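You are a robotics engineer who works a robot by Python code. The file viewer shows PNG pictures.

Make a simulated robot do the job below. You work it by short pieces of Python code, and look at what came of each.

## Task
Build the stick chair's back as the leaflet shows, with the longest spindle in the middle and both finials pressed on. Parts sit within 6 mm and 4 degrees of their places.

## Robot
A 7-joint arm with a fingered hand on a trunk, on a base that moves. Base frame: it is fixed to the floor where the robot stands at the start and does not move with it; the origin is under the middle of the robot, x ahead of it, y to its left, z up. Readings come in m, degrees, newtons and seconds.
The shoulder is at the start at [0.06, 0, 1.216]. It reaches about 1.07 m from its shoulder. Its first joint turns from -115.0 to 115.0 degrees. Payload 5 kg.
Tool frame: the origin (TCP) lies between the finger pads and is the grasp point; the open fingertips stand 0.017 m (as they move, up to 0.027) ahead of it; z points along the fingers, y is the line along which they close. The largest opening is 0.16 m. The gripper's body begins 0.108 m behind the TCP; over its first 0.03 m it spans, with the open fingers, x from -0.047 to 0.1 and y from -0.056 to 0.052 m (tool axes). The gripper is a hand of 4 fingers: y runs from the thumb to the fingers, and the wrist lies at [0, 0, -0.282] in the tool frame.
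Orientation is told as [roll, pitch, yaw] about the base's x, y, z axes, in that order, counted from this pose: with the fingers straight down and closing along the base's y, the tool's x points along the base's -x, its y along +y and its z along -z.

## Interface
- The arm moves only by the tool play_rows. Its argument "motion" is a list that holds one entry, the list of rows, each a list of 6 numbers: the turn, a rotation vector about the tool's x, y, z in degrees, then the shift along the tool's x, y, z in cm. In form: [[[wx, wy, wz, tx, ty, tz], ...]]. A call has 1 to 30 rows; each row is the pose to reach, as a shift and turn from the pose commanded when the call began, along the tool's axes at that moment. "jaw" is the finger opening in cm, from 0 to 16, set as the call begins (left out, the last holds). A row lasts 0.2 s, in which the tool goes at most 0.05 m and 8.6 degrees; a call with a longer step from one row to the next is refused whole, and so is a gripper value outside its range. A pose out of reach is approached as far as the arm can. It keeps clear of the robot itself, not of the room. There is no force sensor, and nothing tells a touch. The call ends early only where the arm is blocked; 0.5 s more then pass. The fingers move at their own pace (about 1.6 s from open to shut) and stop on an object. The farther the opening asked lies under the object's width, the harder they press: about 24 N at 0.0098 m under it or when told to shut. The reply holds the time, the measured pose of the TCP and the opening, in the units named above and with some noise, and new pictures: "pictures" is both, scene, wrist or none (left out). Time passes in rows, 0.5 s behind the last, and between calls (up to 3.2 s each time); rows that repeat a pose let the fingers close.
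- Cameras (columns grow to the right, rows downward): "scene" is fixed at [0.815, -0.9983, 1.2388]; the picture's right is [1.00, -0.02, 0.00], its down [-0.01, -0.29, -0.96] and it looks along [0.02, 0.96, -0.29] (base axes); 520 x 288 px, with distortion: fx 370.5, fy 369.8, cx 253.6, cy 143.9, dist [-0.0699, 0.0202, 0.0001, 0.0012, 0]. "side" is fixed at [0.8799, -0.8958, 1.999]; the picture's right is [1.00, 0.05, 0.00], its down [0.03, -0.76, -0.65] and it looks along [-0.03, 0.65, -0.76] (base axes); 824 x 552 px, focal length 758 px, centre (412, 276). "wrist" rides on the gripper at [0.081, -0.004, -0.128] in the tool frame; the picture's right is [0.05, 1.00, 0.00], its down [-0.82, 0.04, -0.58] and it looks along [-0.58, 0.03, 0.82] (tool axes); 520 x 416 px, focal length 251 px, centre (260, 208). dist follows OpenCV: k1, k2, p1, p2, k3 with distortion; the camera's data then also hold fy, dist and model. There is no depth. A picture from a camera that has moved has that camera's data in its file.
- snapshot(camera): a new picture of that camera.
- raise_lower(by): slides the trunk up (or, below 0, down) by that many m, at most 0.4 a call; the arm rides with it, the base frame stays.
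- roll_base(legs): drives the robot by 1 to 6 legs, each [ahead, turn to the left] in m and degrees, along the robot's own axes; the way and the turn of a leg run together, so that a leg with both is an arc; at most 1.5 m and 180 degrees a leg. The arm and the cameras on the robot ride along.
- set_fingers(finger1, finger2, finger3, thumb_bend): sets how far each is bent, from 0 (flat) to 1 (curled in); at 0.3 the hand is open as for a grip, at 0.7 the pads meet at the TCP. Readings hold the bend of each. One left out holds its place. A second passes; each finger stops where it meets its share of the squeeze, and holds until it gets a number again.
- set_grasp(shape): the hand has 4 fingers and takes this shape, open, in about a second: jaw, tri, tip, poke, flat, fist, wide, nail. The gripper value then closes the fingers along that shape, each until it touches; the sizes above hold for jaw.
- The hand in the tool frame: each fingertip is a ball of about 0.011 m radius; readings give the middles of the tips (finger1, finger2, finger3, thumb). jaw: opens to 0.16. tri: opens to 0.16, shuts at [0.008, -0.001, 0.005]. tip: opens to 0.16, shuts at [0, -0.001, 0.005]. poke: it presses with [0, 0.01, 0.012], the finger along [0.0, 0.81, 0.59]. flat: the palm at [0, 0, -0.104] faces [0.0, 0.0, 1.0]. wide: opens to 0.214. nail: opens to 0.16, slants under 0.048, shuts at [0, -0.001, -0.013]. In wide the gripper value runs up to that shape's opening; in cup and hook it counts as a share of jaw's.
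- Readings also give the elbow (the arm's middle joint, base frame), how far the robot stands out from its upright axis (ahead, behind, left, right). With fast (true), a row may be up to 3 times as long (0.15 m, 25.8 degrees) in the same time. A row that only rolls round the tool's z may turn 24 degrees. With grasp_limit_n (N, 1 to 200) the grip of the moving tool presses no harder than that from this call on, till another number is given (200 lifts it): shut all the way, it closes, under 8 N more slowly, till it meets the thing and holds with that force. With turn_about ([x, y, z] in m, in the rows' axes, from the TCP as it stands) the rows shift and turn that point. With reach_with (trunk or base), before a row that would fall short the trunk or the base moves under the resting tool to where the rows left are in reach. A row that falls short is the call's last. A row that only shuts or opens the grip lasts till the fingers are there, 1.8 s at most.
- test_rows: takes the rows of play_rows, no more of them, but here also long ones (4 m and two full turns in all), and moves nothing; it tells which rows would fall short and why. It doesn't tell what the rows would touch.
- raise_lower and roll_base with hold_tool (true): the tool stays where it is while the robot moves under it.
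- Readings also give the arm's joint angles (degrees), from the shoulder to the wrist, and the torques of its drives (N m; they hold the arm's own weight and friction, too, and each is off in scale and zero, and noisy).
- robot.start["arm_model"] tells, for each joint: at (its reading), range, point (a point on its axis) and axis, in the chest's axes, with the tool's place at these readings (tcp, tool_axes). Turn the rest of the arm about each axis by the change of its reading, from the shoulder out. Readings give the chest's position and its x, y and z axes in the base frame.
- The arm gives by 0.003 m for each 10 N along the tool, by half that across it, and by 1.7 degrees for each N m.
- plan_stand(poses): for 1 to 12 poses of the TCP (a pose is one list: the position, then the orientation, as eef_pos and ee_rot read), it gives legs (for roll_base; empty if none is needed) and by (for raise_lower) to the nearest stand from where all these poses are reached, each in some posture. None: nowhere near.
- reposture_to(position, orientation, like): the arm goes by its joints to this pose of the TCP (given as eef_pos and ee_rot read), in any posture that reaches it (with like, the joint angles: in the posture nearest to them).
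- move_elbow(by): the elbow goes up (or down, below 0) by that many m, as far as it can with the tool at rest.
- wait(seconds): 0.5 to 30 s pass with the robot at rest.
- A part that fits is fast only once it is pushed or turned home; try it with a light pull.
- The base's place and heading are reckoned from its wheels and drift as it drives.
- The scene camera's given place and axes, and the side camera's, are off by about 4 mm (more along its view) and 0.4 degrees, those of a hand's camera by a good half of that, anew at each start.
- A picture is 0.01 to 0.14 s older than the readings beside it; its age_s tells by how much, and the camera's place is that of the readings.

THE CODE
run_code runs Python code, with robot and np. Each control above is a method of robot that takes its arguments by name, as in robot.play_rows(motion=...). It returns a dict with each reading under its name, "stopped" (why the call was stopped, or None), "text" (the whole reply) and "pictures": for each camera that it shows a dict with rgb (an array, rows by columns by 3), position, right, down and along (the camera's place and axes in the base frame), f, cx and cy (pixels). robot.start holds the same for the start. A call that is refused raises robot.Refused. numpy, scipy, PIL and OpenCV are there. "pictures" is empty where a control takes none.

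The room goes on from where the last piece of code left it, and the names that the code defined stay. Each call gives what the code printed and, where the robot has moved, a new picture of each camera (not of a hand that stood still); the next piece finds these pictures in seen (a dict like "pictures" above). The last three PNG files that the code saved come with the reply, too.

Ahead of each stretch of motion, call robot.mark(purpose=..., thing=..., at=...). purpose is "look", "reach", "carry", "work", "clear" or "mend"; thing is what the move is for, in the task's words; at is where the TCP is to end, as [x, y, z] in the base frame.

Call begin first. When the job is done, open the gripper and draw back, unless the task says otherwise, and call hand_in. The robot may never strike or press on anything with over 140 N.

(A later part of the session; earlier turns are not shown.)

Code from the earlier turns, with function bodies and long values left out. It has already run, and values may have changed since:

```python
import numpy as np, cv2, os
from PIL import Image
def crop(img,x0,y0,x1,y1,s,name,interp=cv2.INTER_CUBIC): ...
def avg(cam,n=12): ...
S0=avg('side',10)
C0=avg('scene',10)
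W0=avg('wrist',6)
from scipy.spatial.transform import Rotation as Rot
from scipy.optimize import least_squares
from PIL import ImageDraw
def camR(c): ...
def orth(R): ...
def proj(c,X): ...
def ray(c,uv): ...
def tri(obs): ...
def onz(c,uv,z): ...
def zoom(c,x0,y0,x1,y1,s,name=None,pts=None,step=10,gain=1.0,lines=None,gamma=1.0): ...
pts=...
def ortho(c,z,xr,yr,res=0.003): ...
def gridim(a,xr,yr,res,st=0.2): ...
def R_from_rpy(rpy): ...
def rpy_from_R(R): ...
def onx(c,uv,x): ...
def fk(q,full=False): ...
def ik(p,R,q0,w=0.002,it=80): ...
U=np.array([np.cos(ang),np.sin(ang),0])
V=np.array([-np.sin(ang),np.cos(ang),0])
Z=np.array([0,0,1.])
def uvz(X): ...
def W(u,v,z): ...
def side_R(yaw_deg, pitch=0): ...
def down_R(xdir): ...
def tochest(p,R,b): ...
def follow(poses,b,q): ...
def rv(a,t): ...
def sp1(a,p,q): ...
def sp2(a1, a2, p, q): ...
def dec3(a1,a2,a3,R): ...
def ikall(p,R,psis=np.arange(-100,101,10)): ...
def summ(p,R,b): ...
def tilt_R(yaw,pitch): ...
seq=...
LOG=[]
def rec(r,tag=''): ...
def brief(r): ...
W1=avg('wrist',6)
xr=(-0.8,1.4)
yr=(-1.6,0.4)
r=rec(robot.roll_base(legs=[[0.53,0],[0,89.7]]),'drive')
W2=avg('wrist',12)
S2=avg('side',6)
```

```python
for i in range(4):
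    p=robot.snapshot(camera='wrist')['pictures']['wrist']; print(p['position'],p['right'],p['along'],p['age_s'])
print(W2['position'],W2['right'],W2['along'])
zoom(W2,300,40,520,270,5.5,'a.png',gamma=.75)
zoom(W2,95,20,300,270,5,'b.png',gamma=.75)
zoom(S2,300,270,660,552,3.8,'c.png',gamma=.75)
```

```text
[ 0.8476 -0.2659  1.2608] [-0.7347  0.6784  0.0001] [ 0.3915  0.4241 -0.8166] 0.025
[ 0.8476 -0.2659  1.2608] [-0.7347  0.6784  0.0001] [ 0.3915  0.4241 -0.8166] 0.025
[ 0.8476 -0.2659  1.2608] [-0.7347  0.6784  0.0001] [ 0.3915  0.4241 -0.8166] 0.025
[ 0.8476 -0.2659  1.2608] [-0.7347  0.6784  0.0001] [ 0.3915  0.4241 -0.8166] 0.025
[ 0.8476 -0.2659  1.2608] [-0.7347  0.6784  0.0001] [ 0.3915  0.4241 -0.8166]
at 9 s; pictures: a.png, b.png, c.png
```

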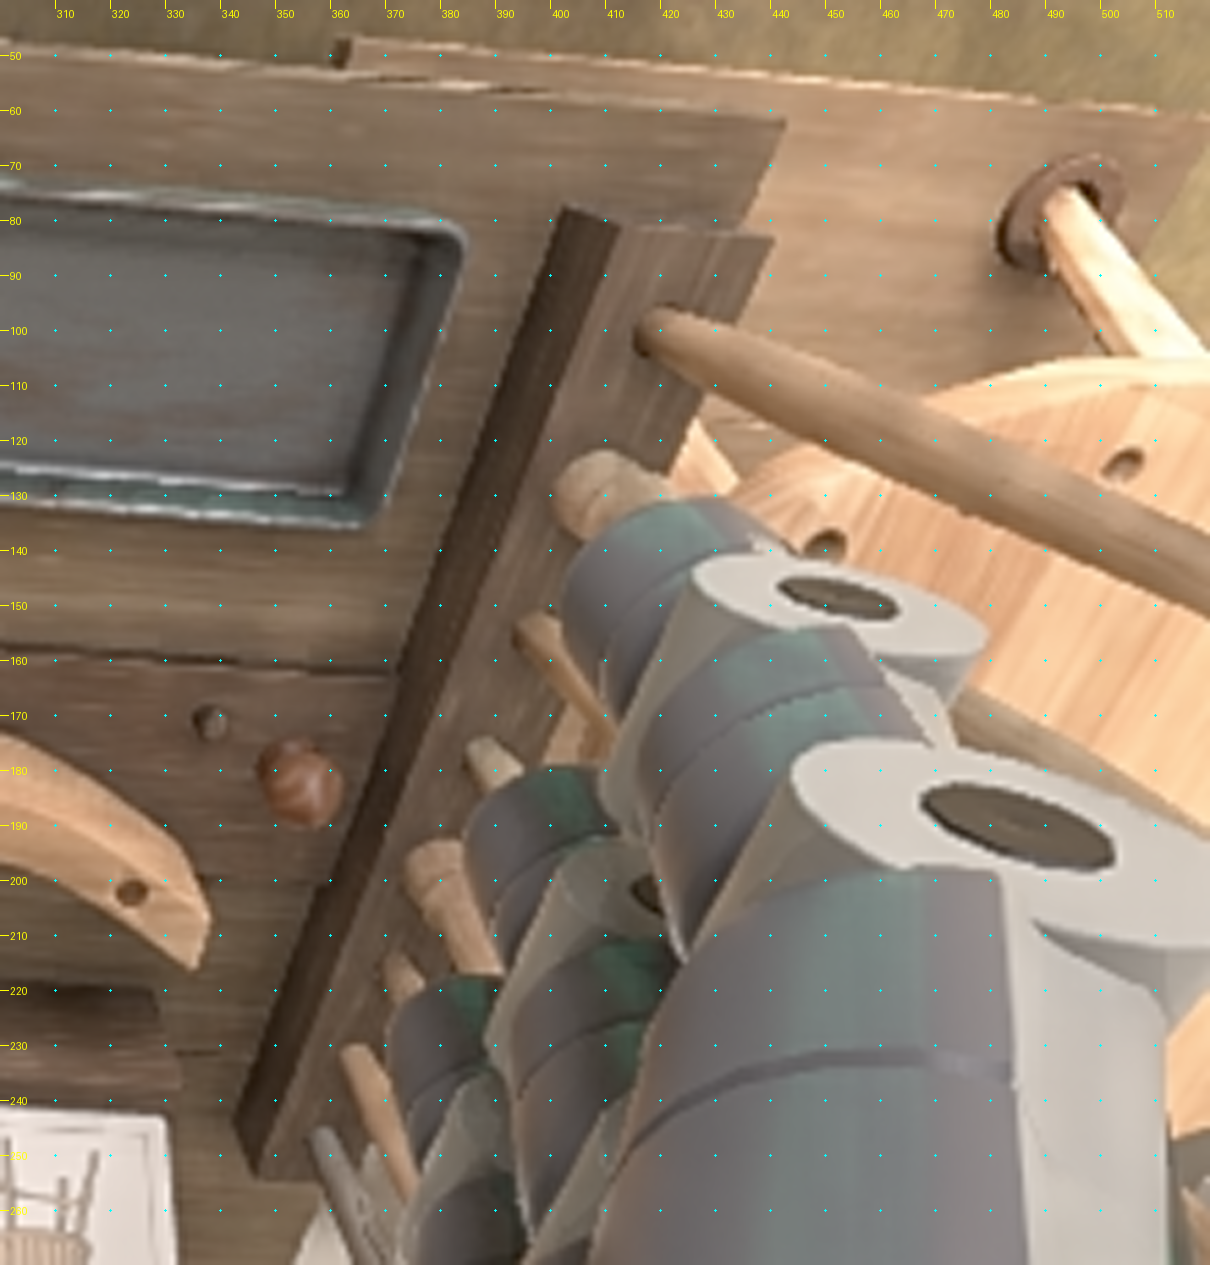

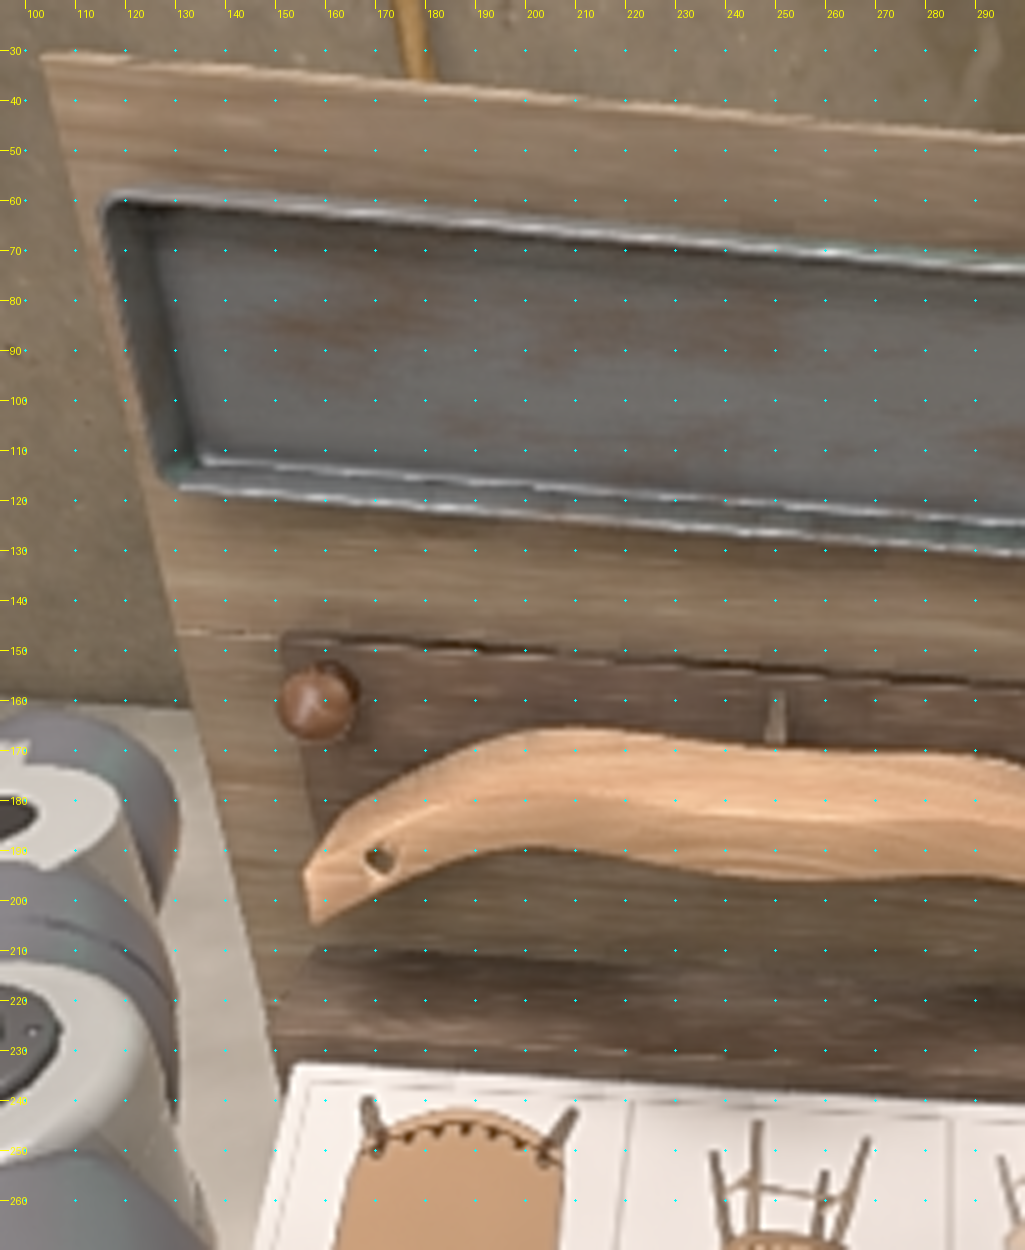

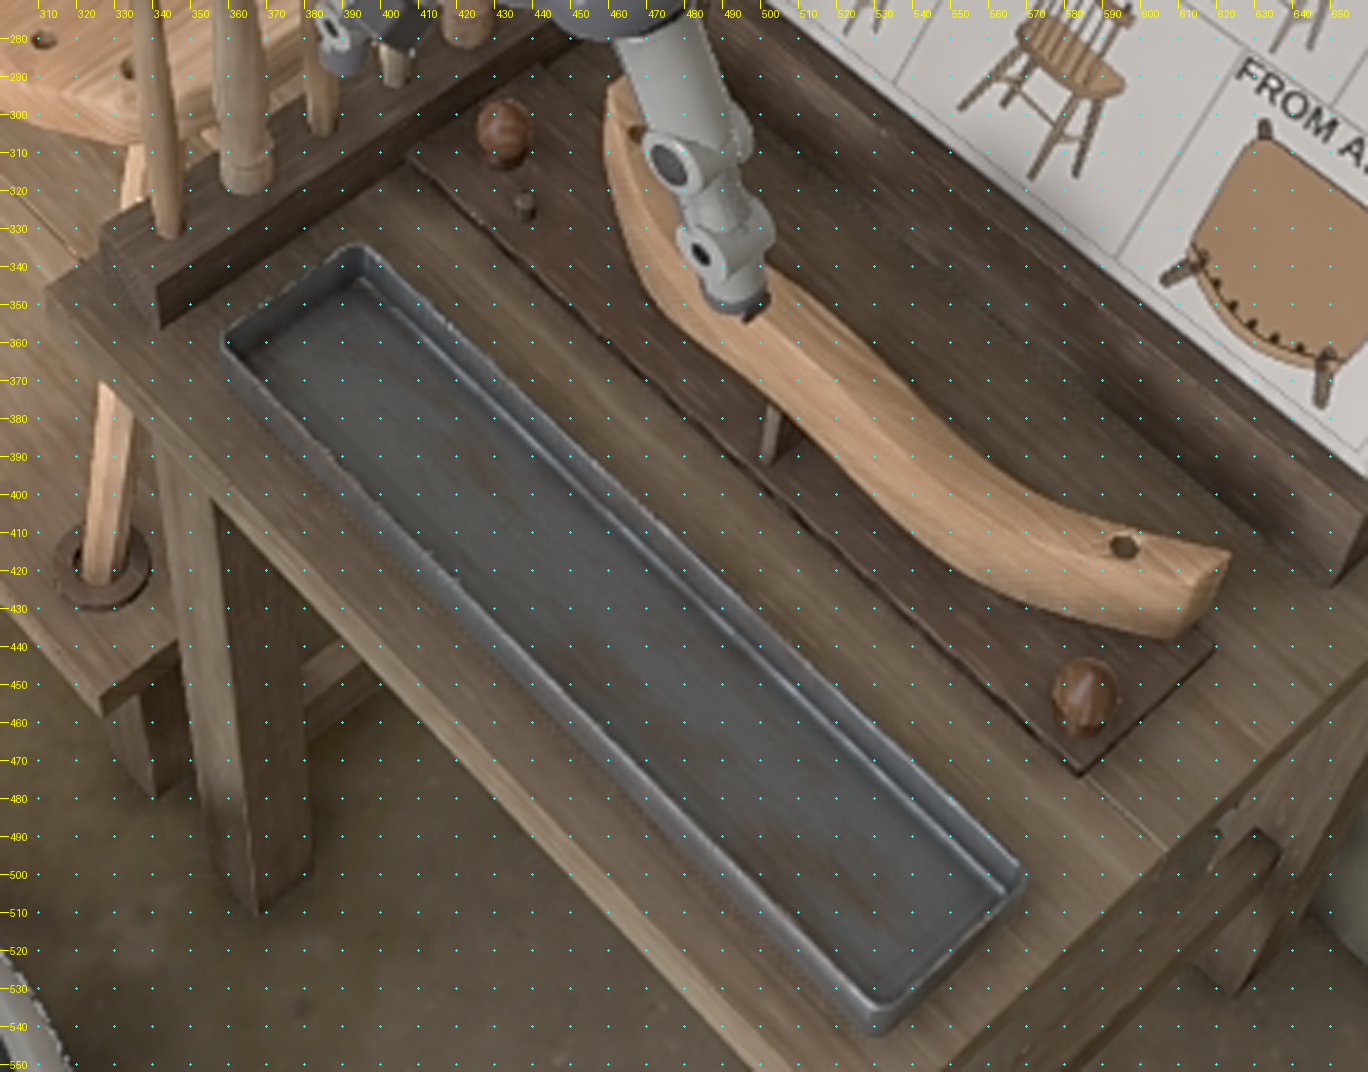

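```python
VIEWS={'s':(S0,'side'),'c':(C0,'scene'),'w':(W0,'wrist0'),'w2':(W2,'wrist')}
OBS={k:dict(v) for k,v in pts.items()}
for k in ('rackA','rackB'): OBS[k].pop('w')
OBS['b0'].pop('w')
def add(view,d):
    for k,uv in d.items(): OBS.setdefault(k,{})[view]=uv
add('w2',dict(rh0=(323.8,202.3),rh1=(171.0,191.8),h6=(450.0,139.3),h4=(504.3,124.2),rackA=(412.8,80.8),rackB=(440.8,83.2),rackC=(402.6,77.2),f0=(354.6,182.4),f1=(158.5,160.6),lfBL=(330.0,243.0),lfBR=(153.8,232.7),b0=(419.8,100.0),b1=(408.0,129.8),tabA=(442.8,61.8),railA=(335.4,216.3),railB=(157.8,205.0),peg=(338.4,171.6)))
add('s',dict(h6=(335.6,288.2),tabA=(311.6,346.0),railA=(469.6,286.6),railB=(624.0,415.6),peg=(438.2,323.0)))
add('c',dict(tabA=(183.2,209.6),railA=(287.0,172.6),railB=(409.2,213.0),peg=(268.8,193.4)))
SIG={'b':1.0,'f':0.8,'r':0.6,'p':0.8}
def adj(c,dp,dr):
    d=dict(c); R=Rot.from_rotvec(np.radians(dr)).as_matrix(); d['position']=c['position']+dp
    for k in('right','down','along'): d[k]=R@c[k]
    return d
def se2(c,o):
    R=Rot.from_euler('z',o[2],degrees=True).as_matrix(); d=dict(c); c0=np.array([0.367,-0.378,0])
    d['position']=R@(c['position']-c0)+c0+np.r_[o[:2],0]
    for k in('right','down','along'): d[k]=R@c[k]
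    return d
CAL=np.zeros(21)
def calcam(c,typ,cal=None):
    cal=CAL if cal is None else cal
    if typ=='side': return se2(adj(c,cal[0:3],cal[3:6]),cal[18:21])
    if typ=='scene': return se2(adj(c,cal[6:9],cal[9:12]),cal[18:21])
    Rc=orth(camR(c)).T; d=adj(c,Rc@cal[12:15],Rc@cal[15:18])
    return se2(d,cal[18:21]) if typ=='wrist0' else d
PRI=np.r_[[.004]*3,[.35]*3,[.004]*3,[.35]*3,[.002]*3,[.2]*3,.012,.012,.7]
XP={}
EXTRA=[]
def bundle(verbose=True):
    global CAL
    names=[k for k in OBS if len(OBS[k])>=2]
    for k in names:
        if k not in XP: XP[k]=tri([(calcam(*VIEWS[v]),np.array(uv[:2])) for v,uv in OBS[k].items()])[0]
    idx={k:i for i,k in enumerate(names)}
    per={v:[k for k in names if v in OBS[k]] for v in VIEWS}
    def f(x,show=False):
        cal=x[:21]; X=x[21:].reshape(-1,3); out=[cal/PRI]
        for v,ks in per.items():
            if not ks: continue
            c=calcam(*VIEWS[v],cal); e=proj(c,X[[idx[k] for k in ks]])-np.array([OBS[k][v][:2] for k in ks])
            sg=np.array([OBS[k][v][2] if len(OBS[k][v])>2 else SIG.get(k[0],0.4) for k in ks]); out.append((e/sg[:,None]).ravel())
            if show: print(v,'rms',np.sqrt((e**2).mean()).round(2),{k:tuple(ee.round(1)) for k,ee in zip(ks,e) if np.abs(ee).max()>0.9})
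        P=lambda k:X[idx[k]]
        for grp,sg in [(['h%d'%i for i in range(7)],.001),(['b%d'%i for i in range(8)]+['rackA','rackB'],.001),(['rh0','rh1'],.0007),(['f0','f1'],.001),(['t1','t4'],.0005),(['sh1','sh4'],.0005),(['t0','t3'],.0005),(['t5','t6'],.0005),(['lfTL','lfTR'],.0007),(['lfBL','lfBR'],.0007)]:
            z=np.array([P(k)[2] for k in grp]); out.append((z-z.mean())/sg)
        for e in EXTRA: out.append(np.atleast_1d(e(P,cal)))
        return np.concatenate(out)
    x0=np.r_[CAL,np.concatenate([XP[k] for k in names])]
    s=least_squares(f,x0,x_scale=np.r_[PRI,np.full(len(x0)-21,.003)],loss='soft_l1',f_scale=2.)
    CAL=s.x[:21].copy()
    for k in names: XP[k]=s.x[21+3*idx[k]:24+3*idx[k]].copy()
    cov=np.linalg.inv(s.jac.T@s.jac); sd=np.sqrt(np.diag(cov))
    globals()['XSD']={k:sd[21+3*idx[k]:24+3*idx[k]] for k in names}
    if verbose:
        f(s.x,True); print('cal',CAL); print('sd',sd[:21])
def show(keys):
    for k in keys: print(k,uvz(XP[k]),(XSD[k]*1000).round(1))
bundle(); show(XP)
```

```text
s rms 0.23 {'rackA': (np.float64(-0.5), np.float64(1.1))}
c rms 0.16 {}
w rms 0.14 {}
w2 rms 0.31 {}
cal [-0.0024  0.0009  0.0007  0.1263  0.2143 -0.0341  0.0029 -0.0003 -0.0001  0.0126  0.3579 -0.0721 -0.     -0.0002  0.0001 -0.0685 -0.1289 -0.0918  0.0052
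  0.0017 -0.5759]
sd [0.0032 0.0033 0.0034 0.1434 0.1526 0.1803 0.003  0.0027 0.0027 0.1439 0.1514 0.1728 0.0019 0.0019 0.0018 0.1787 0.1687 0.1758 0.0033 0.0029 0.255 ]
h0 [0.6201 0.0225 0.6725] [4.8 5.  4.3]
h1 [ 0.5914 -0.0348  0.6723] [4.6 4.7 4.3]
h2 [ 0.5734 -0.0904  0.6721] [4.3 4.5 4.3]
h3 [ 0.5669 -0.1462  0.6719] [4.1 4.2 4.3]
h4 [ 0.5722 -0.2013  0.6722] [3.9 3.9 4.1]
h5 [ 0.5885 -0.2556  0.6725] [3.7 3.9 4.2]
t0 [ 0.5147 -0.4865  1.1091] [2.9 3.1 2.6]
t1 [ 0.5679 -0.4862  1.1563] [2.9 3.2 2.5]
t2 [ 0.6193 -0.4869  1.1543] [2.8 3.4 2.6]
t3 [ 0.6711 -0.4874  1.109 ] [2.8 3.4 2.6]
t4 [ 0.7233 -0.4877  1.1562] [2.8 3.5 2.5]
t5 [ 0.7757 -0.4882  1.1369] [2.8 3.7 2.7]
t6 [ 0.8278 -0.4885  1.137 ] [2.8 3.8 2.7]
t7 [ 0.8787 -0.4902  1.1374] [2.8 4.2 3. ]
b0 [ 0.5141 -0.4854  0.7803] [3.1 3.3 3.7]
b1 [ 0.5671 -0.485   0.7803] [3.1 3.5 3.7]
b2 [ 0.6173 -0.4871  0.7804] [3.3 4.1 3.7]
b3 [ 0.669  -0.4877  0.7804] [3.3 4.3 3.7]
b4 [ 0.721  -0.4891  0.7804] [3.3 4.5 3.7]
b5 [ 0.7741 -0.4882  0.7804] [3.3 4.6 3.7]
b6 [ 0.8255 -0.4891  0.7804] [3.4 4.8 3.7]
b7 [ 0.8774 -0.4904  0.7804] [3.4 5.  3.7]
sh1 [ 0.5666 -0.4875  1.0817] [2.8 3.2 2.7]
sh4 [ 0.7228 -0.4876  1.0816] [2.8 3.5 2.7]
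rackA [ 0.4868 -0.5097  0.7808] [2.9 3.  3.6]
rackB [ 0.4856 -0.4615  0.7802] [3.1 3.  3.6]
rackC [ 0.4853 -0.5097  0.7412] [3.  3.2 4.2]
rh0 [ 0.7275 -0.6183  0.8062] [2.6 3.4 3.5]
rh1 [ 0.7243 -0.9481  0.8061] [2.5 2.9 3.4]
f0 [ 0.6948 -0.5482  0.77  ] [2.8 3.8 3.9]
f1 [ 0.6713 -0.9769  0.7699] [2.6 2.9 3.7]
plate [ 0.6516 -0.9962  0.7407] [2.9 3.9 4.9]
lfTR [ 0.9854 -1.0039  1.0745] [2.7 3.7 3. ]
lfTL [ 0.9912 -0.5837  1.0745] [2.8 4.2 3. ]
lfBR [ 0.8382 -1.0021  0.8107] [2.5 3.  3.4]
lfBL [ 0.8433 -0.5788  0.811 ] [2.6 3.7 3.4]
h6 [ 0.6152 -0.3096  0.6724] [3.5 3.8 4.3]
tabA [ 0.4563 -0.4454  0.7374] [3.2 3.  3.8]
railA [ 0.7631 -0.5849  0.807 ] [2.7 4.2 4.4]
railB [ 0.7611 -0.983   0.8044] [2.5 3.  3.6]
peg [ 0.6728 -0.5893  0.7656] [2.7 4.4 5.1]
at 9 s; pictures: none, as the robot has not moved
```

```python
PAIRS=[(W0,robot.start),(W1,LOG[0][1]),(W2,LOG[1][1])]
def fitTC():
    global TC_R,TC_p
    Rs=[];ps=[]
    for c,r in PAIRS:
        Rt=R_from_rpy(r['ee_rot']); Rs.append(Rt.T@orth(camR(c)).T)
    TC_R=Rot.from_matrix(Rs).mean().as_matrix()
    for c,r in PAIRS:
        Rt=orth(camR(c)).T@TC_R.T; ps.append(Rt.T@(c['position']-np.array(r['eef_pos'])))
    TC_p=np.mean(ps,0); return np.array(ps),Rot.from_matrix([TC_R.T@R for R in Rs]).as_rotvec(degrees=True)
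print(fitTC(),TC_p,TC_R.T)
def toolpose(c):
    R=orth(camR(c)).T@TC_R.T; return c['position']-R@TC_p,R
CMD=list(toolpose(W2))
from scipy.interpolate import CubicSpline, PchipInterpolator
def path(wps,vmax=0.04,wmax=7.0,start=None,ease=True,endslow=1.0):
    p0,R0=start or CMD
    P=[p0]+[w[0] for w in wps]; Rs=[R0]+[w[1] for w in wps]
    rvs=np.array([Rot.from_matrix(R@R0.T).as_rotvec() for R in Rs]); P=np.array(P)
    seg=[max(np.linalg.norm(P[i+1]-P[i])/vmax,np.degrees(Rot.from_matrix(Rs[i+1]@Rs[i].T).magnitude())/wmax,1e-3) for i in range(len(wps))]
    s=np.r_[0,np.cumsum(seg)]
    Q=np.c_[uvz(P),rvs]; f=PchipInterpolator(s,Q)
    ss=np.linspace(0,s[-1],600); D=f(ss); Rd=Rot.from_rotvec(D[:,3:])
    c=np.r_[0,np.cumsum(np.maximum(np.linalg.norm(np.diff(D[:,:3],axis=0),axis=1)/vmax,np.degrees((Rd[1:]*Rd[:-1].inv()).magnitude())/wmax)+1e-9)]
    L=c[-1]
    n=int(np.ceil(L+(1.6 if ease and L>1 else 0)))
    if ease and n>=3:
        w=np.ones(n); w[0]=0.45; w[-1]=0.3*endslow
        if n>=5: w[1]=0.85; w[-2]=0.7
        while w.sum()<L: w=np.r_[w[:2],1,w[2:]]
    else: w=np.ones(max(n,1))
    cc=np.cumsum(w)/w.sum()*L; out=[]
    for x in cc:
        d=f(np.interp(x,c,ss)); out.append((W(*d[:3]),Rot.from_rotvec(d[3:]).as_matrix()@R0))
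    return out
def rows_of(poses):
    p0,R0=CMD
    return [[*np.round(Rot.from_matrix(R0.T@R).as_rotvec(degrees=True),4).tolist(),*np.round(100*R0.T@(p-p0),4).tolist()] for p,R in poses]
def test(poses):
    r=robot.test_rows(motion=[rows_of(poses)]); print(r['text']); return r
def play(poses,tag='',quiet=False,**kw):
    global CMD
    assert len(poses)<=30,len(poses)
    r=rec(robot.play_rows(motion=[rows_of(poses)],pictures='wrist',**kw),tag)
    CMD=[poses[-1][0].copy(),poses[-1][1].copy()]
    c=r['pictures']['wrist']; PAIRS.append(({k:v for k,v in c.items() if k!='rgb'},LOG[-1][1]))
    p,R=toolpose(c)
    if not quiet: brief(r)
    print(' err uvz mm',(uvz(p-CMD[0])*1000).round(2),'rot uvz deg',uvz(Rot.from_matrix(R@CMD[1].T).as_rotvec(degrees=True)).round(2),'' if r['stopped'] is None else r['text'])
    return r
pp=path([(W(.567,-.585,.92),side_R(89.4))])
print(len(pp)); test(pp)
pp2=pp+path([(W(.567,-.49,.92),side_R(89.4))],start=pp[-1],vmax=.05,ease=False)
test(pp2)
```

```text
(array([[ 0.0806, -0.0027, -0.1285],
       [ 0.0813, -0.0043, -0.1281],
       [ 0.0811, -0.0037, -0.1275]]), array([[ 0.057 , -0.0104,  0.0091],
       [-0.0202, -0.1225, -0.0646],
       [-0.0367,  0.1329,  0.0555]])) [ 0.081  -0.0036 -0.128 ] [[ 0.0533  0.9986 -0.001 ]
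 [-0.8148  0.0429 -0.5782]
 [-0.5773  0.0316  0.8159]]
19
every row is in reach
fingertips at the last pose, as now bent (base frame): [[0.876, 0.032, 0.95], [0.876, 0.032, 0.92], [0.876, 0.032, 0.89], [0.744, -0.094, 0.92]]
every row is in reach
fingertips at the last pose, as now bent (base frame): [[0.81, 0.1, 0.95], [0.81, 0.101, 0.92], [0.81, 0.101, 0.89], [0.678, -0.025, 0.92]]
at 9 s; pictures: scene, wrist, side
```

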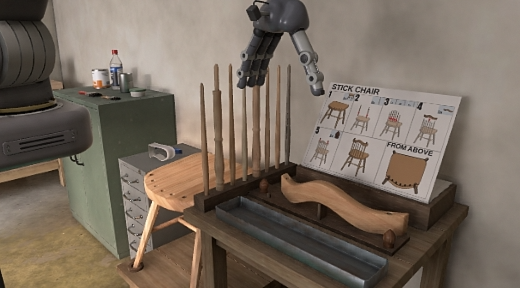

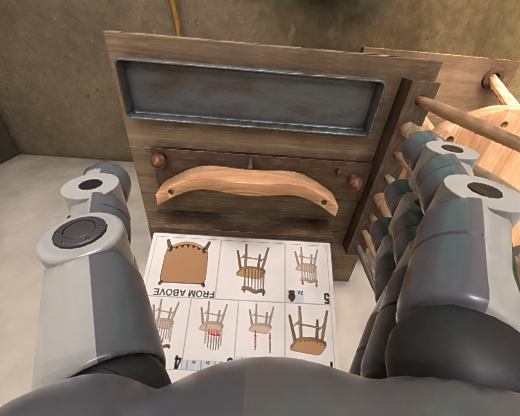

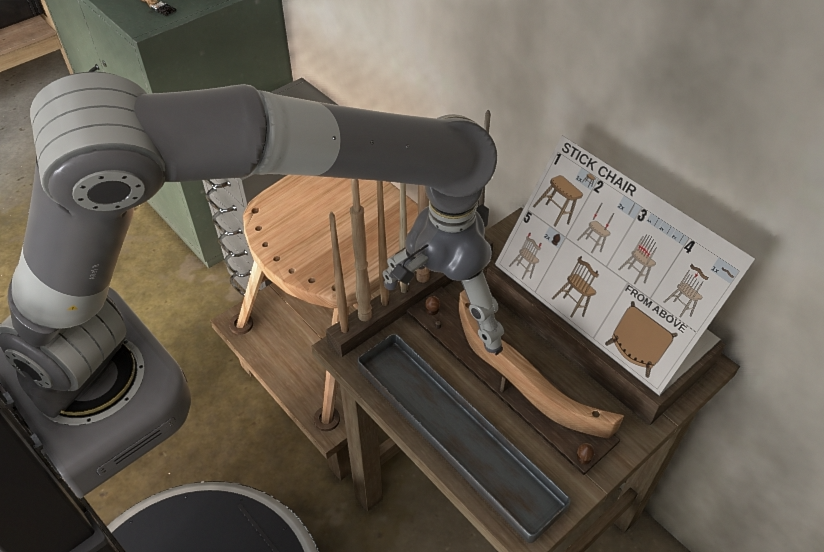

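```python
robot.mark(purpose='reach',thing='first post',at=W(.567,-.49,.922).round(3).tolist())
r=play(path([(W(.567,-.575,.922),side_R(89.4))]),'pre1',jaw=4.0)
W3=avg('wrist',12); S3=avg('side',6); C3=avg('scene',6)
zoom(W3,0,0,520,416,2.5,'a.png',step=20,pts=proj(calcam(W3,'wrist'),list(XP.values())))
```

```text
stopped None t 13.7 pos [0.8072, -0.0272, 0.9227] uvz [ 0.5668 -0.5754  0.9227] rot [47.5, 89.9, 0.5] open 0.0419 
 q [54.7, 83.8, 30.6, 75.2, -0.7, 108.0, -87.8] tq [-0.4, -30.01, 6.68, -3.59, 1.14, 2.01, -0.37] 
 tips [[0.0298, 0.0311, 0.0056], [0.0007, 0.0311, 0.0053], [-0.03, 0.0317, 0.0061], [-0.0001, -0.0336, 0.0037]] chest [0.3666, -0.3773, 1.217] base [0.3667, -0.378, 44.2]
 err uvz mm [-0.25  1.09  0.37] rot uvz deg [-0.05 -0.03 -0.02]
at 14 s; pictures: scene, wrist, side, a.png
```

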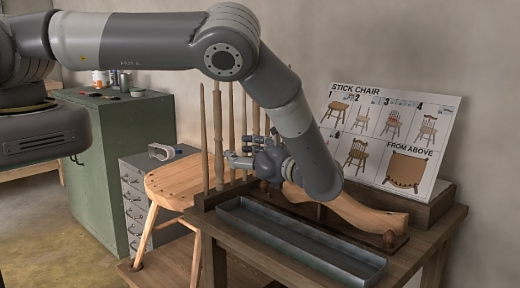

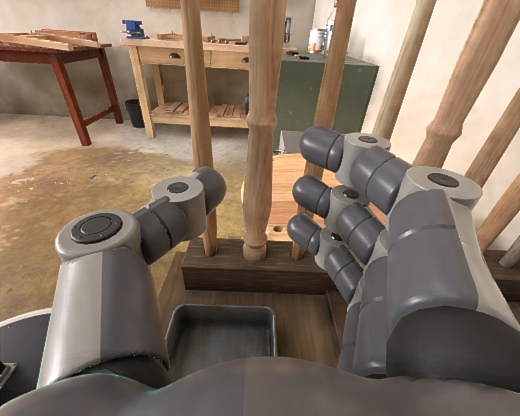

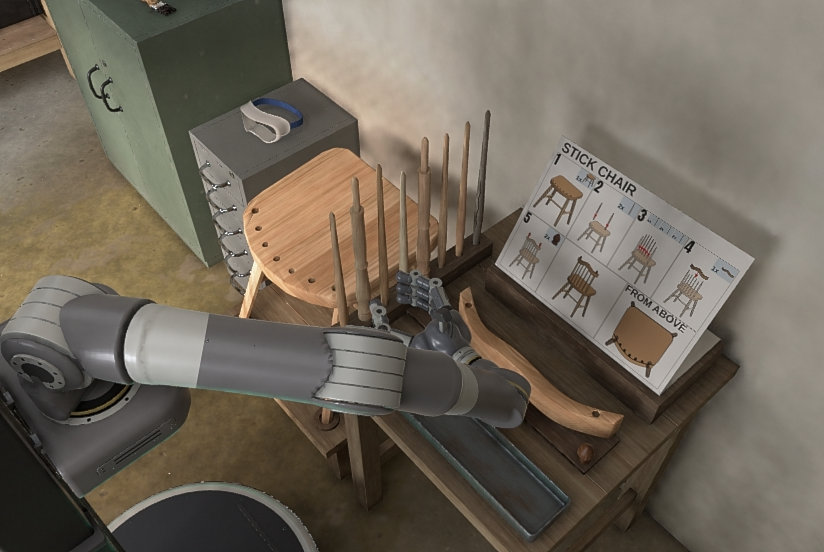

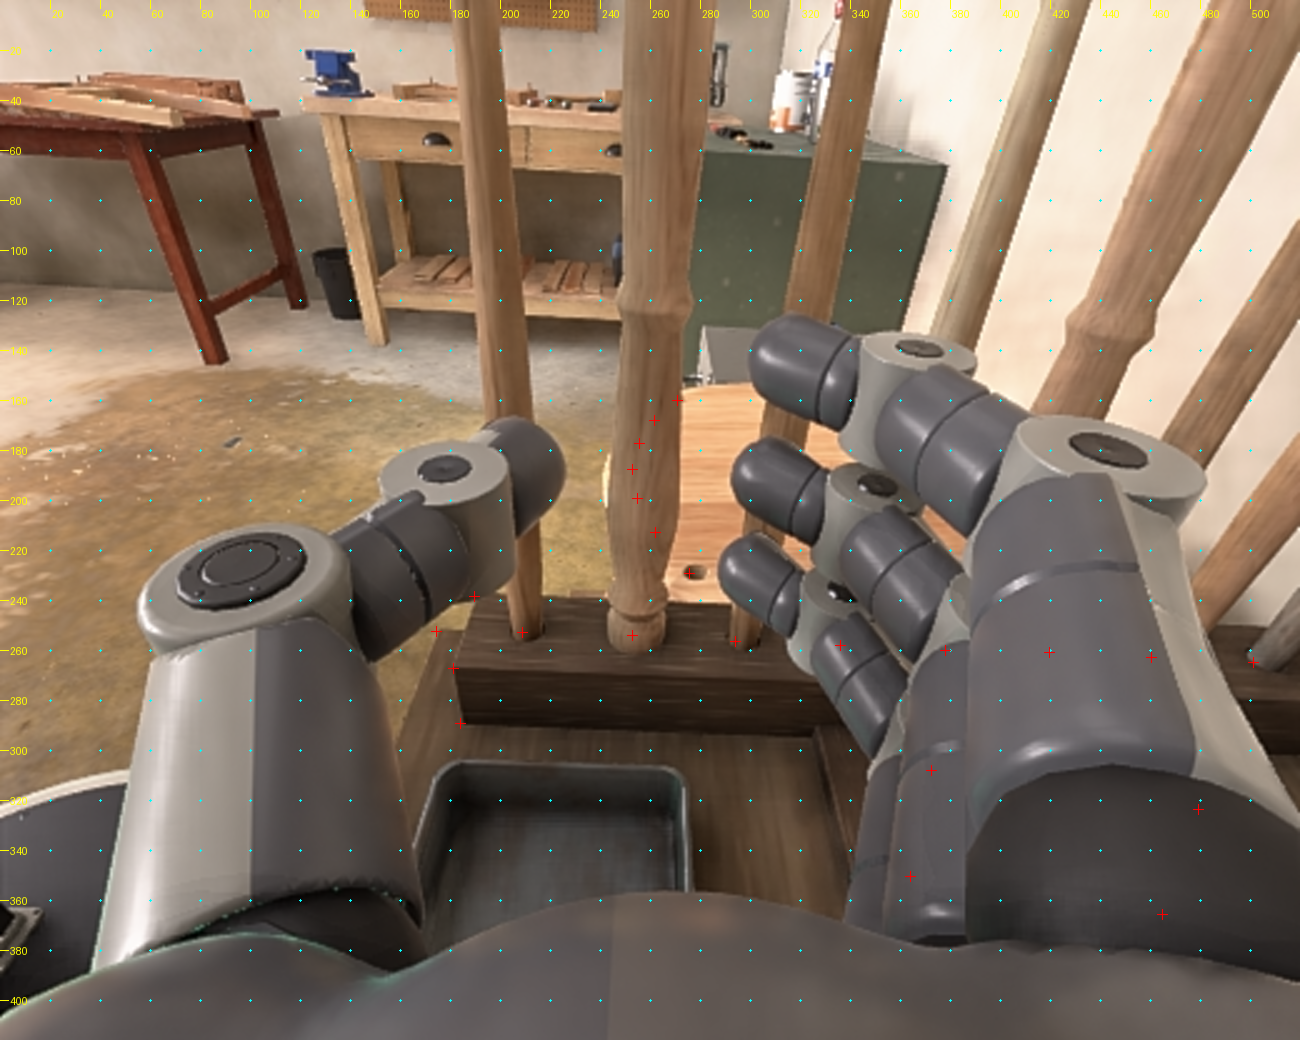

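```python
camT=dict(position=TC_p,right=TC_R[:,0],down=TC_R[:,1],along=TC_R[:,2],f=W0['f'],cx=260.,cy=208.)
for uv,x in [((368,139),.043),((443.3,180),.043),((351,193.5),.013),((177.5,187),.013),((96.5,227),.013)]: print(onx(camT,uv,x))
# view of the hand from its +x side, in the plane of finger1's and finger2's middles
def planeview(c,x,yr=(-.1,.1),zr=(-.11,.04),res=.0002):
    ys=np.arange(yr[0],yr[1],res); zs=np.arange(zr[1],zr[0],-res)
    G=np.stack(np.meshgrid(ys,zs),-1).reshape(-1,2); X=np.c_[np.full(len(G),x),G]
    m=(proj(camT,X)-.5).reshape(len(zs),len(ys),2).astype(np.float32)
    im=Image.fromarray(cv2.remap(c['rgb'],m[...,0],m[...,1],cv2.INTER_CUBIC)); d=ImageDraw.Draw(im)
    for y in np.arange(-.1,.1,.01):
        for z in np.arange(-.11,.04,.01): d.ellipse([(y-yr[0])/res-1,(zr[1]-z)/res-1,(y-yr[0])/res+1,(zr[1]-z)/res+1],fill=(0,255,255))
        d.text(((y-yr[0])/res,0),'%d'%round(y*1000),fill=(255,255,0))
    for z in np.arange(-.11,.04,.01): d.text((0,(zr[1]-z)/res),'%d'%round(z*1000),fill=(255,255,0))
    return im
planeview(W3,0.0).save('a.png'); planeview(W3,0.03).save('b.png')
zoom(W3,170,200,330,300,8,'c.png',gamma=.7)
```

```text
[ 0.043   0.0481 -0.016 ]
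[ 0.043   0.0606 -0.0533]
[ 0.013   0.0485 -0.0151]
[ 0.013  -0.0423 -0.0164]
[ 0.013  -0.0657 -0.05  ]
at 14 s; pictures: a.png, b.png, c.png
```

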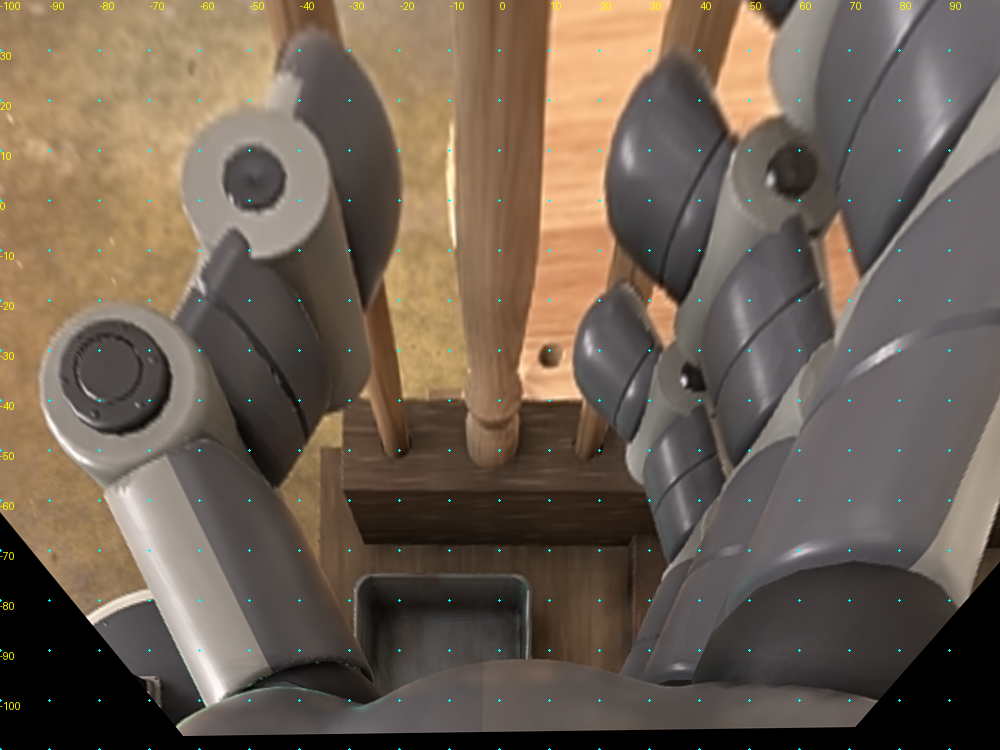

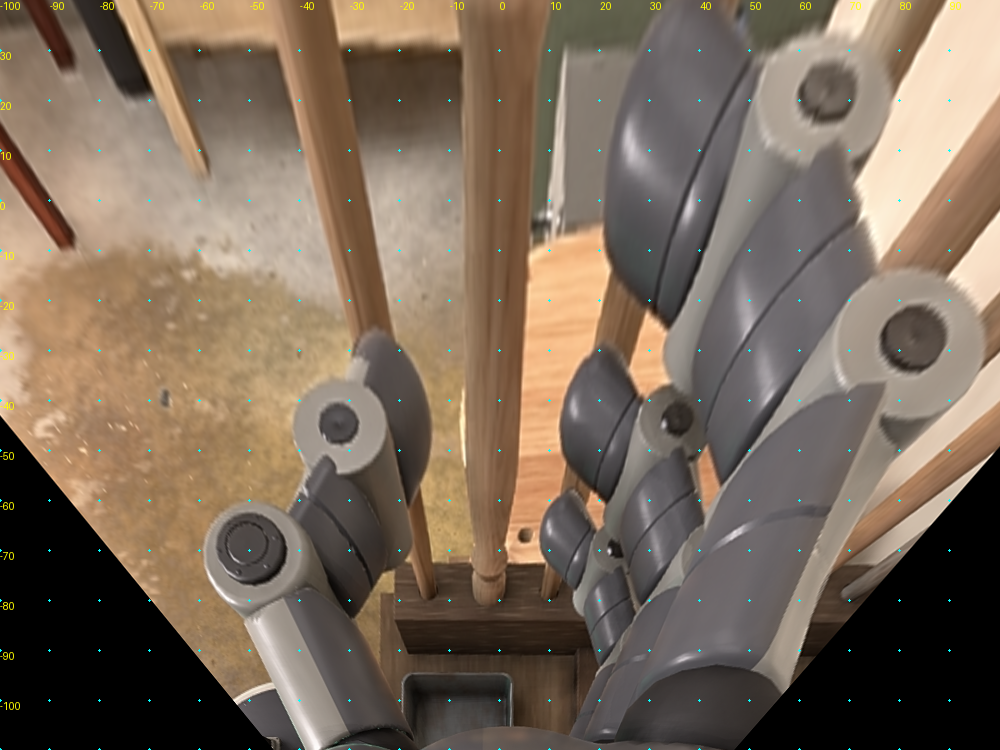

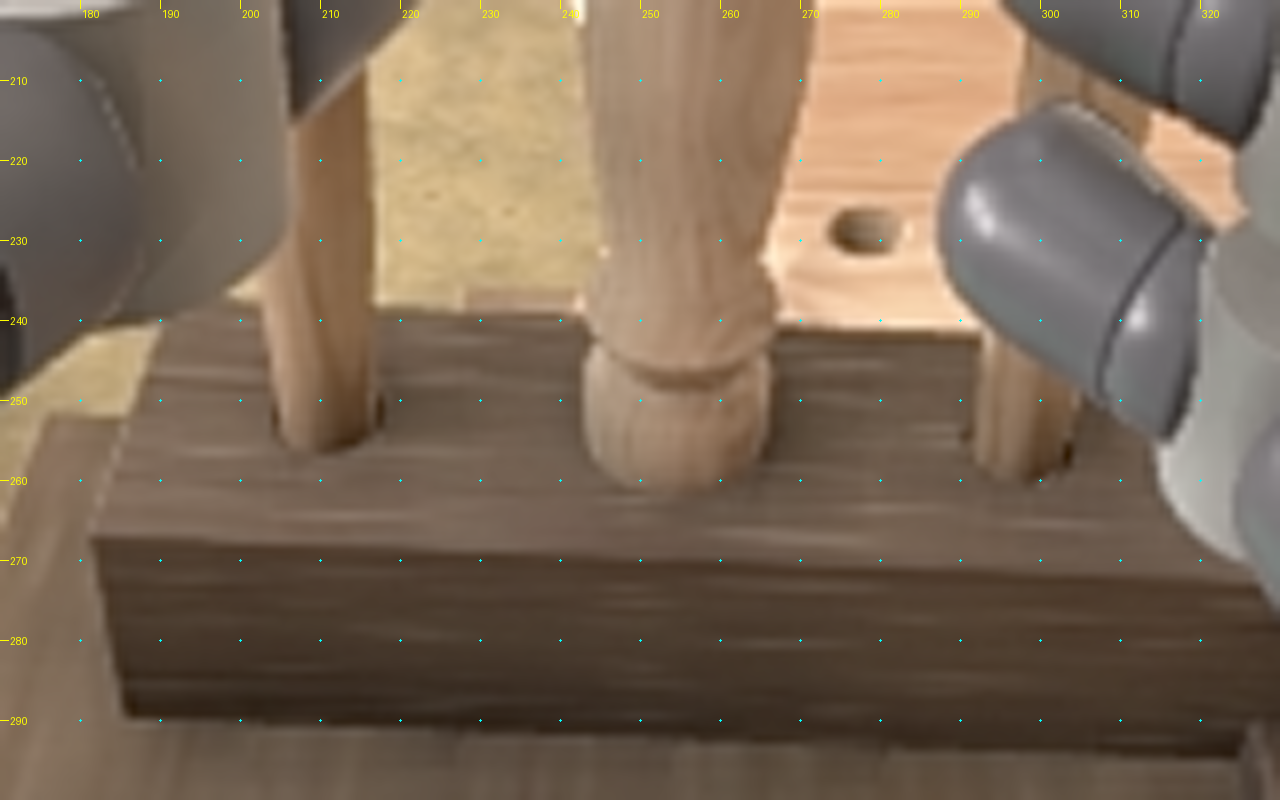

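```python
from scipy.ndimage import map_coordinates
def samp(img,uv):
    uv=np.asarray(uv); return np.stack([map_coordinates(img[...,k],[uv[...,1]-.5,uv[...,0]-.5],order=1,mode='nearest') for k in range(3)],-1)
def sphere_outline(c,X,r,angs):
    d=np.array(X)-c['position']; L=np.linalg.norm(d); n=d/L; a=np.cross(c['down'],n); a/=np.linalg.norm(a); b=np.cross(n,a)
    t=np.radians(np.array(angs))[:,None]; rr=r*np.sqrt(1-(r/L)**2)
    return proj(c,c['position']+n*(L-r*r/L)+rr*(np.cos(t)*a+np.sin(t)*b))
def edge_along(img,p,n,w=4):
    t=np.arange(-w,w+.01,.25); pr=np.mean([samp(img,p+t[:,None]*n+k*np.array([-n[1],n[0]])) for k in(-.7,0,.7)],0)
    g=np.linalg.norm(pr[4:]-pr[:-4],axis=1); i=g.argmax(); lo=max(0,i-4);hi=min(len(g),i+5); ww=np.clip(g[lo:hi]-g[i]*.5,0,None)
    return p+n*(t[2:-2][lo:hi]@ww/ww.sum()),g[i]
TIPE=[]
def tipedges(c,tips,specs):
    allp=[]
    for i,angs in specs:
        r=.011 if i<3 else .013
        o=sphere_outline(camT,tips[i],r,angs); ce=proj(camT,tips[i])[0]
        E=[edge_along(c['rgbf'],p,(p-ce)/np.linalg.norm(p-ce))[0] for p in o]
        TIPE.append((i,np.array(tips[i]),np.array(E))); allp+=E
    return allp
t3=[[.03,.0313,.0057],[0,.0313,.0057],[-.03,.0313,.0057],[0,-.0336,.0037]]
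e3=tipedges(W3,t3,[(0,np.arange(150,280,12)),(1,np.arange(150,280,12)),(2,np.arange(150,280,12)),(3,np.arange(-85,25,12))])
t2=[[.03,.0902,.0065],[0,.0902,.0065],[-.03,.0902,.0065],[0,-.0917,.0041]]
e2=tipedges(W2,t2,[(0,np.arange(175,290,12)),(1,np.arange(175,280,12)),(2,np.arange(175,280,12)),(3,np.arange(-85,0,12))])
zoom(W3,180,110,360,260,6,'a.png',pts=e3,step=0); zoom(W2,70,110,460,260,3.4,'b.png',pts=e2,step=0)
def tipres(P,cal,rf=None):
    c=calcam(camT,'wrist',cal); out=[]
    for i,X,E in TIPE:
        D=np.array([ray(c,e) for e in E]); d=np.linalg.norm(np.cross(D,X-c['position']),axis=1); out.append(d-(RT[0] if i<3 else RT[1]))
    return np.concatenate(out)
def ff(x):
    global RT; RT=x[6:8]; cal=np.zeros(21); cal[12:18]=x[:6]; return np.r_[tipres(None,cal)/.0008,x[:6]/PRI[12:18]]
s=least_squares(ff,np.r_[np.zeros(6),.011,.013],x_scale=[.001]*3+[.1]*3+[.001]*2,loss='soft_l1'); print(s.x,np.abs(s.fun[:-6]).mean()*.8); RT=s.x[6:8]
```

```text
[ 0.0001  0.0004  0.0017  0.0452 -0.046  -0.0305  0.0103  0.0137] 0.23136404581328696
at 14 s; pictures: a.png, b.png
```

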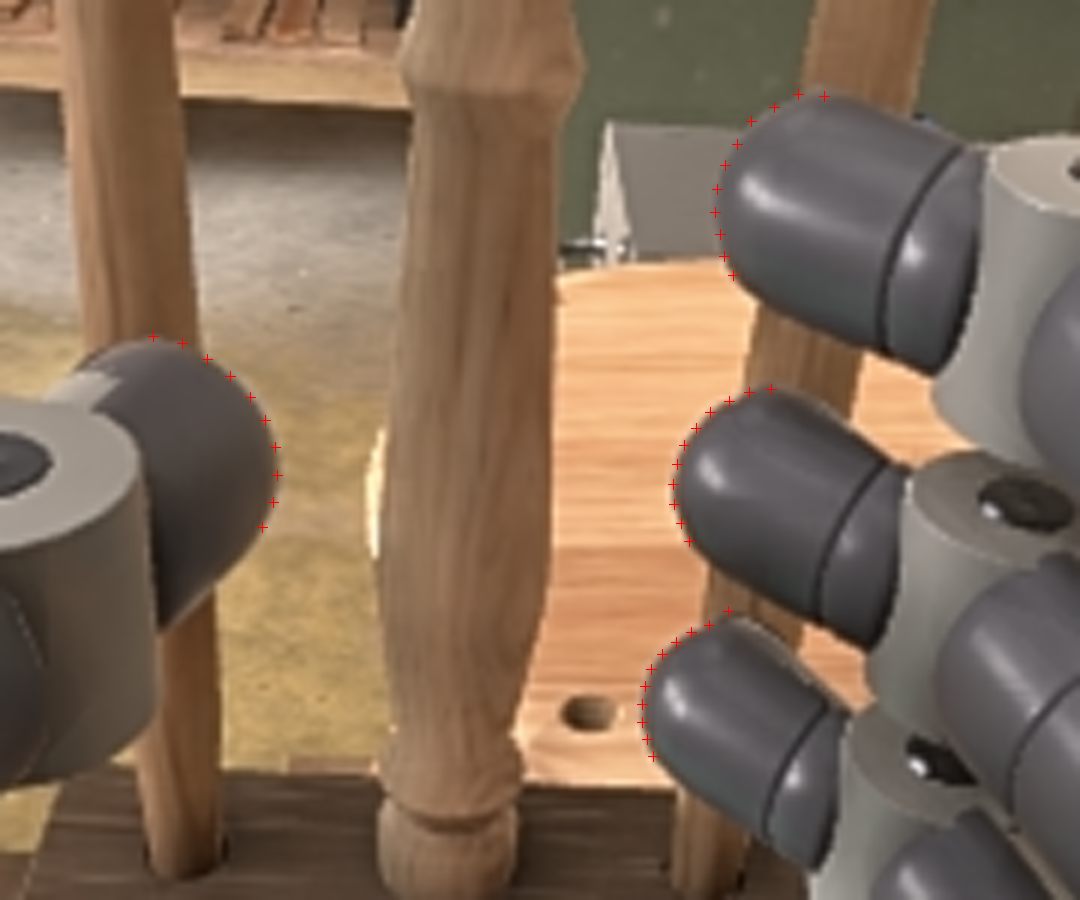

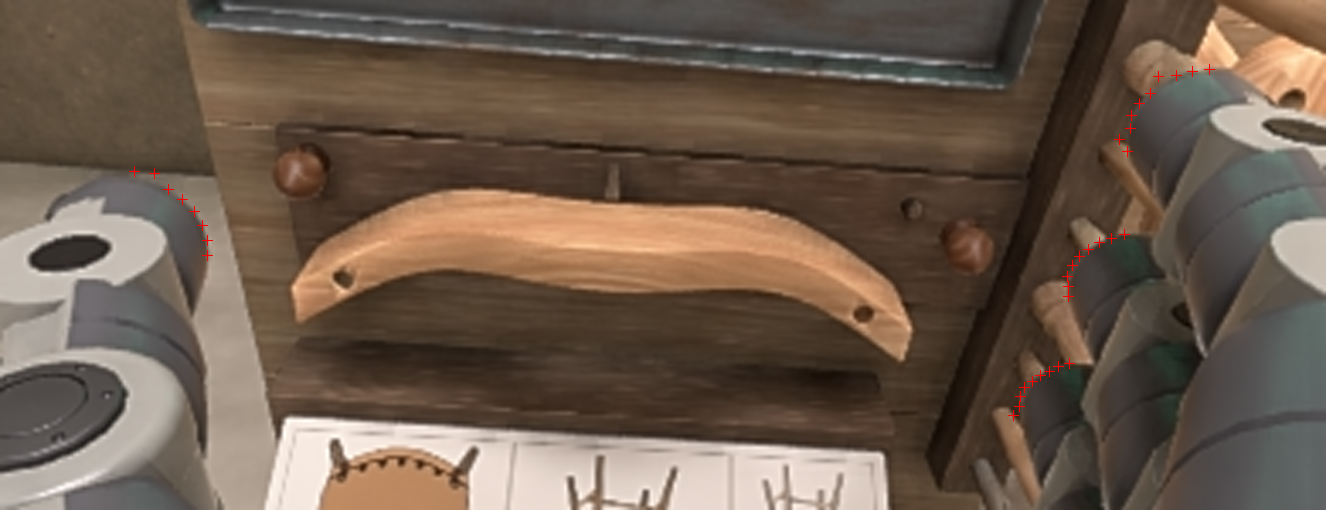

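```python
HE=s.x[:6].copy()
# displacement of the fingertip region as seen by the camera must match the tip fit
xm=TC_R.T@(np.array([0,0,.005])-TC_p)
EXTRA=[lambda P,cal:((cal[12:15]+np.cross(np.radians(cal[15:18]),xm))-(HE[:3]+np.cross(np.radians(HE[3:]),xm)))/np.array([.0005,.0006,.001])]
VIEWS['w3']=(W3,'wrist')
add('w3',dict(rackA=(181.6,266.8),rackB=(190.6,238.4),rackC=(185.6,289.4),h6=(278.4,228.8),tabA=(175.6,252.4),b0=(211.0,251.2,.6),b2=(297.2,255.4,.6),b1=(254.6,253.3,.7)))
bundle(); show(['h0','h1','h2','h3','h4','h5','h6','b0','b1','b2','b4','t0','t1','t2','t4','sh1','rh0','rh1'])
def stick_edges(c,A,B,ts,r0,w=3.5):
    # silhouette edges of a stick with axis A->B ; returns list of (t, left uv, right uv, strength)
    out=[]
    for t in ts:
        X=A+(B-A)*t; ax=(B-A)/np.linalg.norm(B-A); n=np.cross(ax,X-c['position']); n/=np.linalg.norm(n)
        r=r0(t) if callable(r0) else r0
        pc=proj(c,X)[0]; d=proj(c,X+ax*.001)[0]-pc; d/=np.linalg.norm(d); nn=np.array([-d[1],d[0]])
        es=[]
        for sg in(1,-1):
            p=proj(c,X+sg*r*n)[0]; es.append(edge_along(c['rgbf'],p,nn*np.sign((p-pc)@nn),w))
        out.append((t,es[0][0],es[1][0],min(es[0][1],es[1][1])))
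    return out
def stick_off(c,A,B,E):
    ax=(B-A)/np.linalg.norm(B-A); out=[]
    for t,e0,e1,g in E:
        ds=[]
        for e in(e0,e1):
            d=ray(c,e); n=np.cross(ax,d); n/=np.linalg.norm(n); ds.append((c['position']-A)@n)
        out.append((t,(ds[0]+ds[1])/2,abs(ds[0]-ds[1]),g))
    return np.array(out)
c=calcam(W3,'wrist'); allp=[]
for b,t,r,ts in(('b1','t1',.012,np.arange(.1,.58,.04)),('b0','t0',.008,[.05,.08,.3,.35,.4,.45,.5,.55,.6,.65]),('b2','t2',.008,[.4,.45,.5,.55,.6])):
    E=stick_edges(c,XP[b],XP[t],ts,r); o=stick_off(c,XP[b],XP[t],E); allp+=[e[1] for e in E]+[e[2] for e in E]
    print(b); print(np.c_[XP[b][2]+o[:,0]*(XP[t][2]-XP[b][2]),o[:,1:3]*1000,o[:,3]].round(3))
zoom(W3,160,0,380,280,4,'a.png',pts=allp,step=0)
```

```text
s rms 0.26 {'b0': (np.float64(0.0), np.float64(-1.1)), 'rackA': (np.float64(-0.6), np.float64(1.3))}
c rms 0.18 {}
w rms 0.13 {}
w2 rms 0.31 {}
w3 rms 0.19 {}
cal [-0.0027  0.0015 -0.0018  0.1367  0.1608 -0.0829  0.0032  0.001   0.      0.0101  0.321  -0.1382  0.0005 -0.0001  0.0013 -0.2091 -0.2632  0.0019  0.005
  0.0051 -0.687 ]
sd [0.0032 0.0032 0.0033 0.1256 0.1431 0.1658 0.003  0.0024 0.0025 0.1276 0.1408 0.1573 0.0006 0.0007 0.0008 0.1318 0.1032 0.1362 0.0025 0.0016 0.2265]
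h0 [0.6238 0.0193 0.674 ] [2.6 3.7 2.7]
h1 [ 0.595  -0.0378  0.6738] [2.5 3.5 2.7]
h2 [ 0.577  -0.0931  0.6736] [2.3 3.3 2.7]
h3 [ 0.5703 -0.1488  0.6734] [2.1 3.  2.7]
h4 [ 0.5755 -0.2037  0.6737] [1.9 2.6 2.5]
h5 [ 0.5917 -0.2577  0.6741] [1.7 2.7 2.6]
h6 [ 0.6187 -0.3112  0.6737] [1.6 2.7 2.7]
b0 [ 0.5166 -0.4863  0.7829] [1.5 1.5 1.9]
b1 [ 0.5689 -0.4871  0.7828] [1.3 1.9 2. ]
b2 [ 0.6201 -0.4885  0.7828] [1.1 2.2 2. ]
b4 [ 0.7223 -0.4916  0.7828] [2.  3.4 2. ]
t0 [ 0.5168 -0.4877  1.1096] [1.5 2.3 1.4]
t1 [ 0.5699 -0.4875  1.1566] [1.5 2.4 1.3]
t2 [ 0.6212 -0.4884  1.1547] [1.5 2.6 1.6]
t4 [ 0.7249 -0.4894  1.1566] [1.4 2.6 1.3]
sh1 [ 0.5686 -0.4889  1.0823] [1.4 2.3 1.5]
rh0 [ 0.7289 -0.6195  0.8075] [1.1 2.3 2.3]
rh1 [ 0.725  -0.9482  0.8075] [1.7 1.7 2.2]
b1
[[  0.82    0.543  23.132  30.159]
 [  0.835   0.348  26.554  47.734]
 [  0.85    0.293  29.332  35.179]
 [  0.865   0.346  28.961 125.643]
 [  0.88    0.429  26.764  68.677]
 [  0.895   0.401  24.771  21.545]
 [  0.91    0.372  23.311  33.483]
 [  0.925   1.121  21.217  22.435]
 [  0.94   -1.529  22.434  18.756]
 [  0.955   0.727  21.904  29.524]
 [  0.97    0.535  23.127  43.329]
 [  0.985   0.799  24.17   26.37 ]]
b0
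[[ 0.799 -1.686 18.805  5.715]
 [ 0.809  1.252 19.115 49.88 ]
 [ 0.881  0.029 11.347  1.242]
 [ 0.897 -1.705 14.386 15.795]
 [ 0.914 -0.353 17.002 42.414]
 [ 0.93  -0.394 16.707 29.51 ]
 [ 0.946 -0.448 15.98  26.515]
 [ 0.963 -0.36  15.229 47.006]
 [ 0.979 -0.259 13.968 29.277]
 [ 0.995 -0.25  12.916 22.292]]
b2
[[  0.932   1.675  14.651   2.105]
 [  0.95    0.128  15.522  23.809]
 [  0.969   0.186  14.623  46.525]
 [  0.987   0.573  13.624  30.762]
 [  1.006   1.142  14.371 128.424]]
at 14 s; pictures: a.png
```

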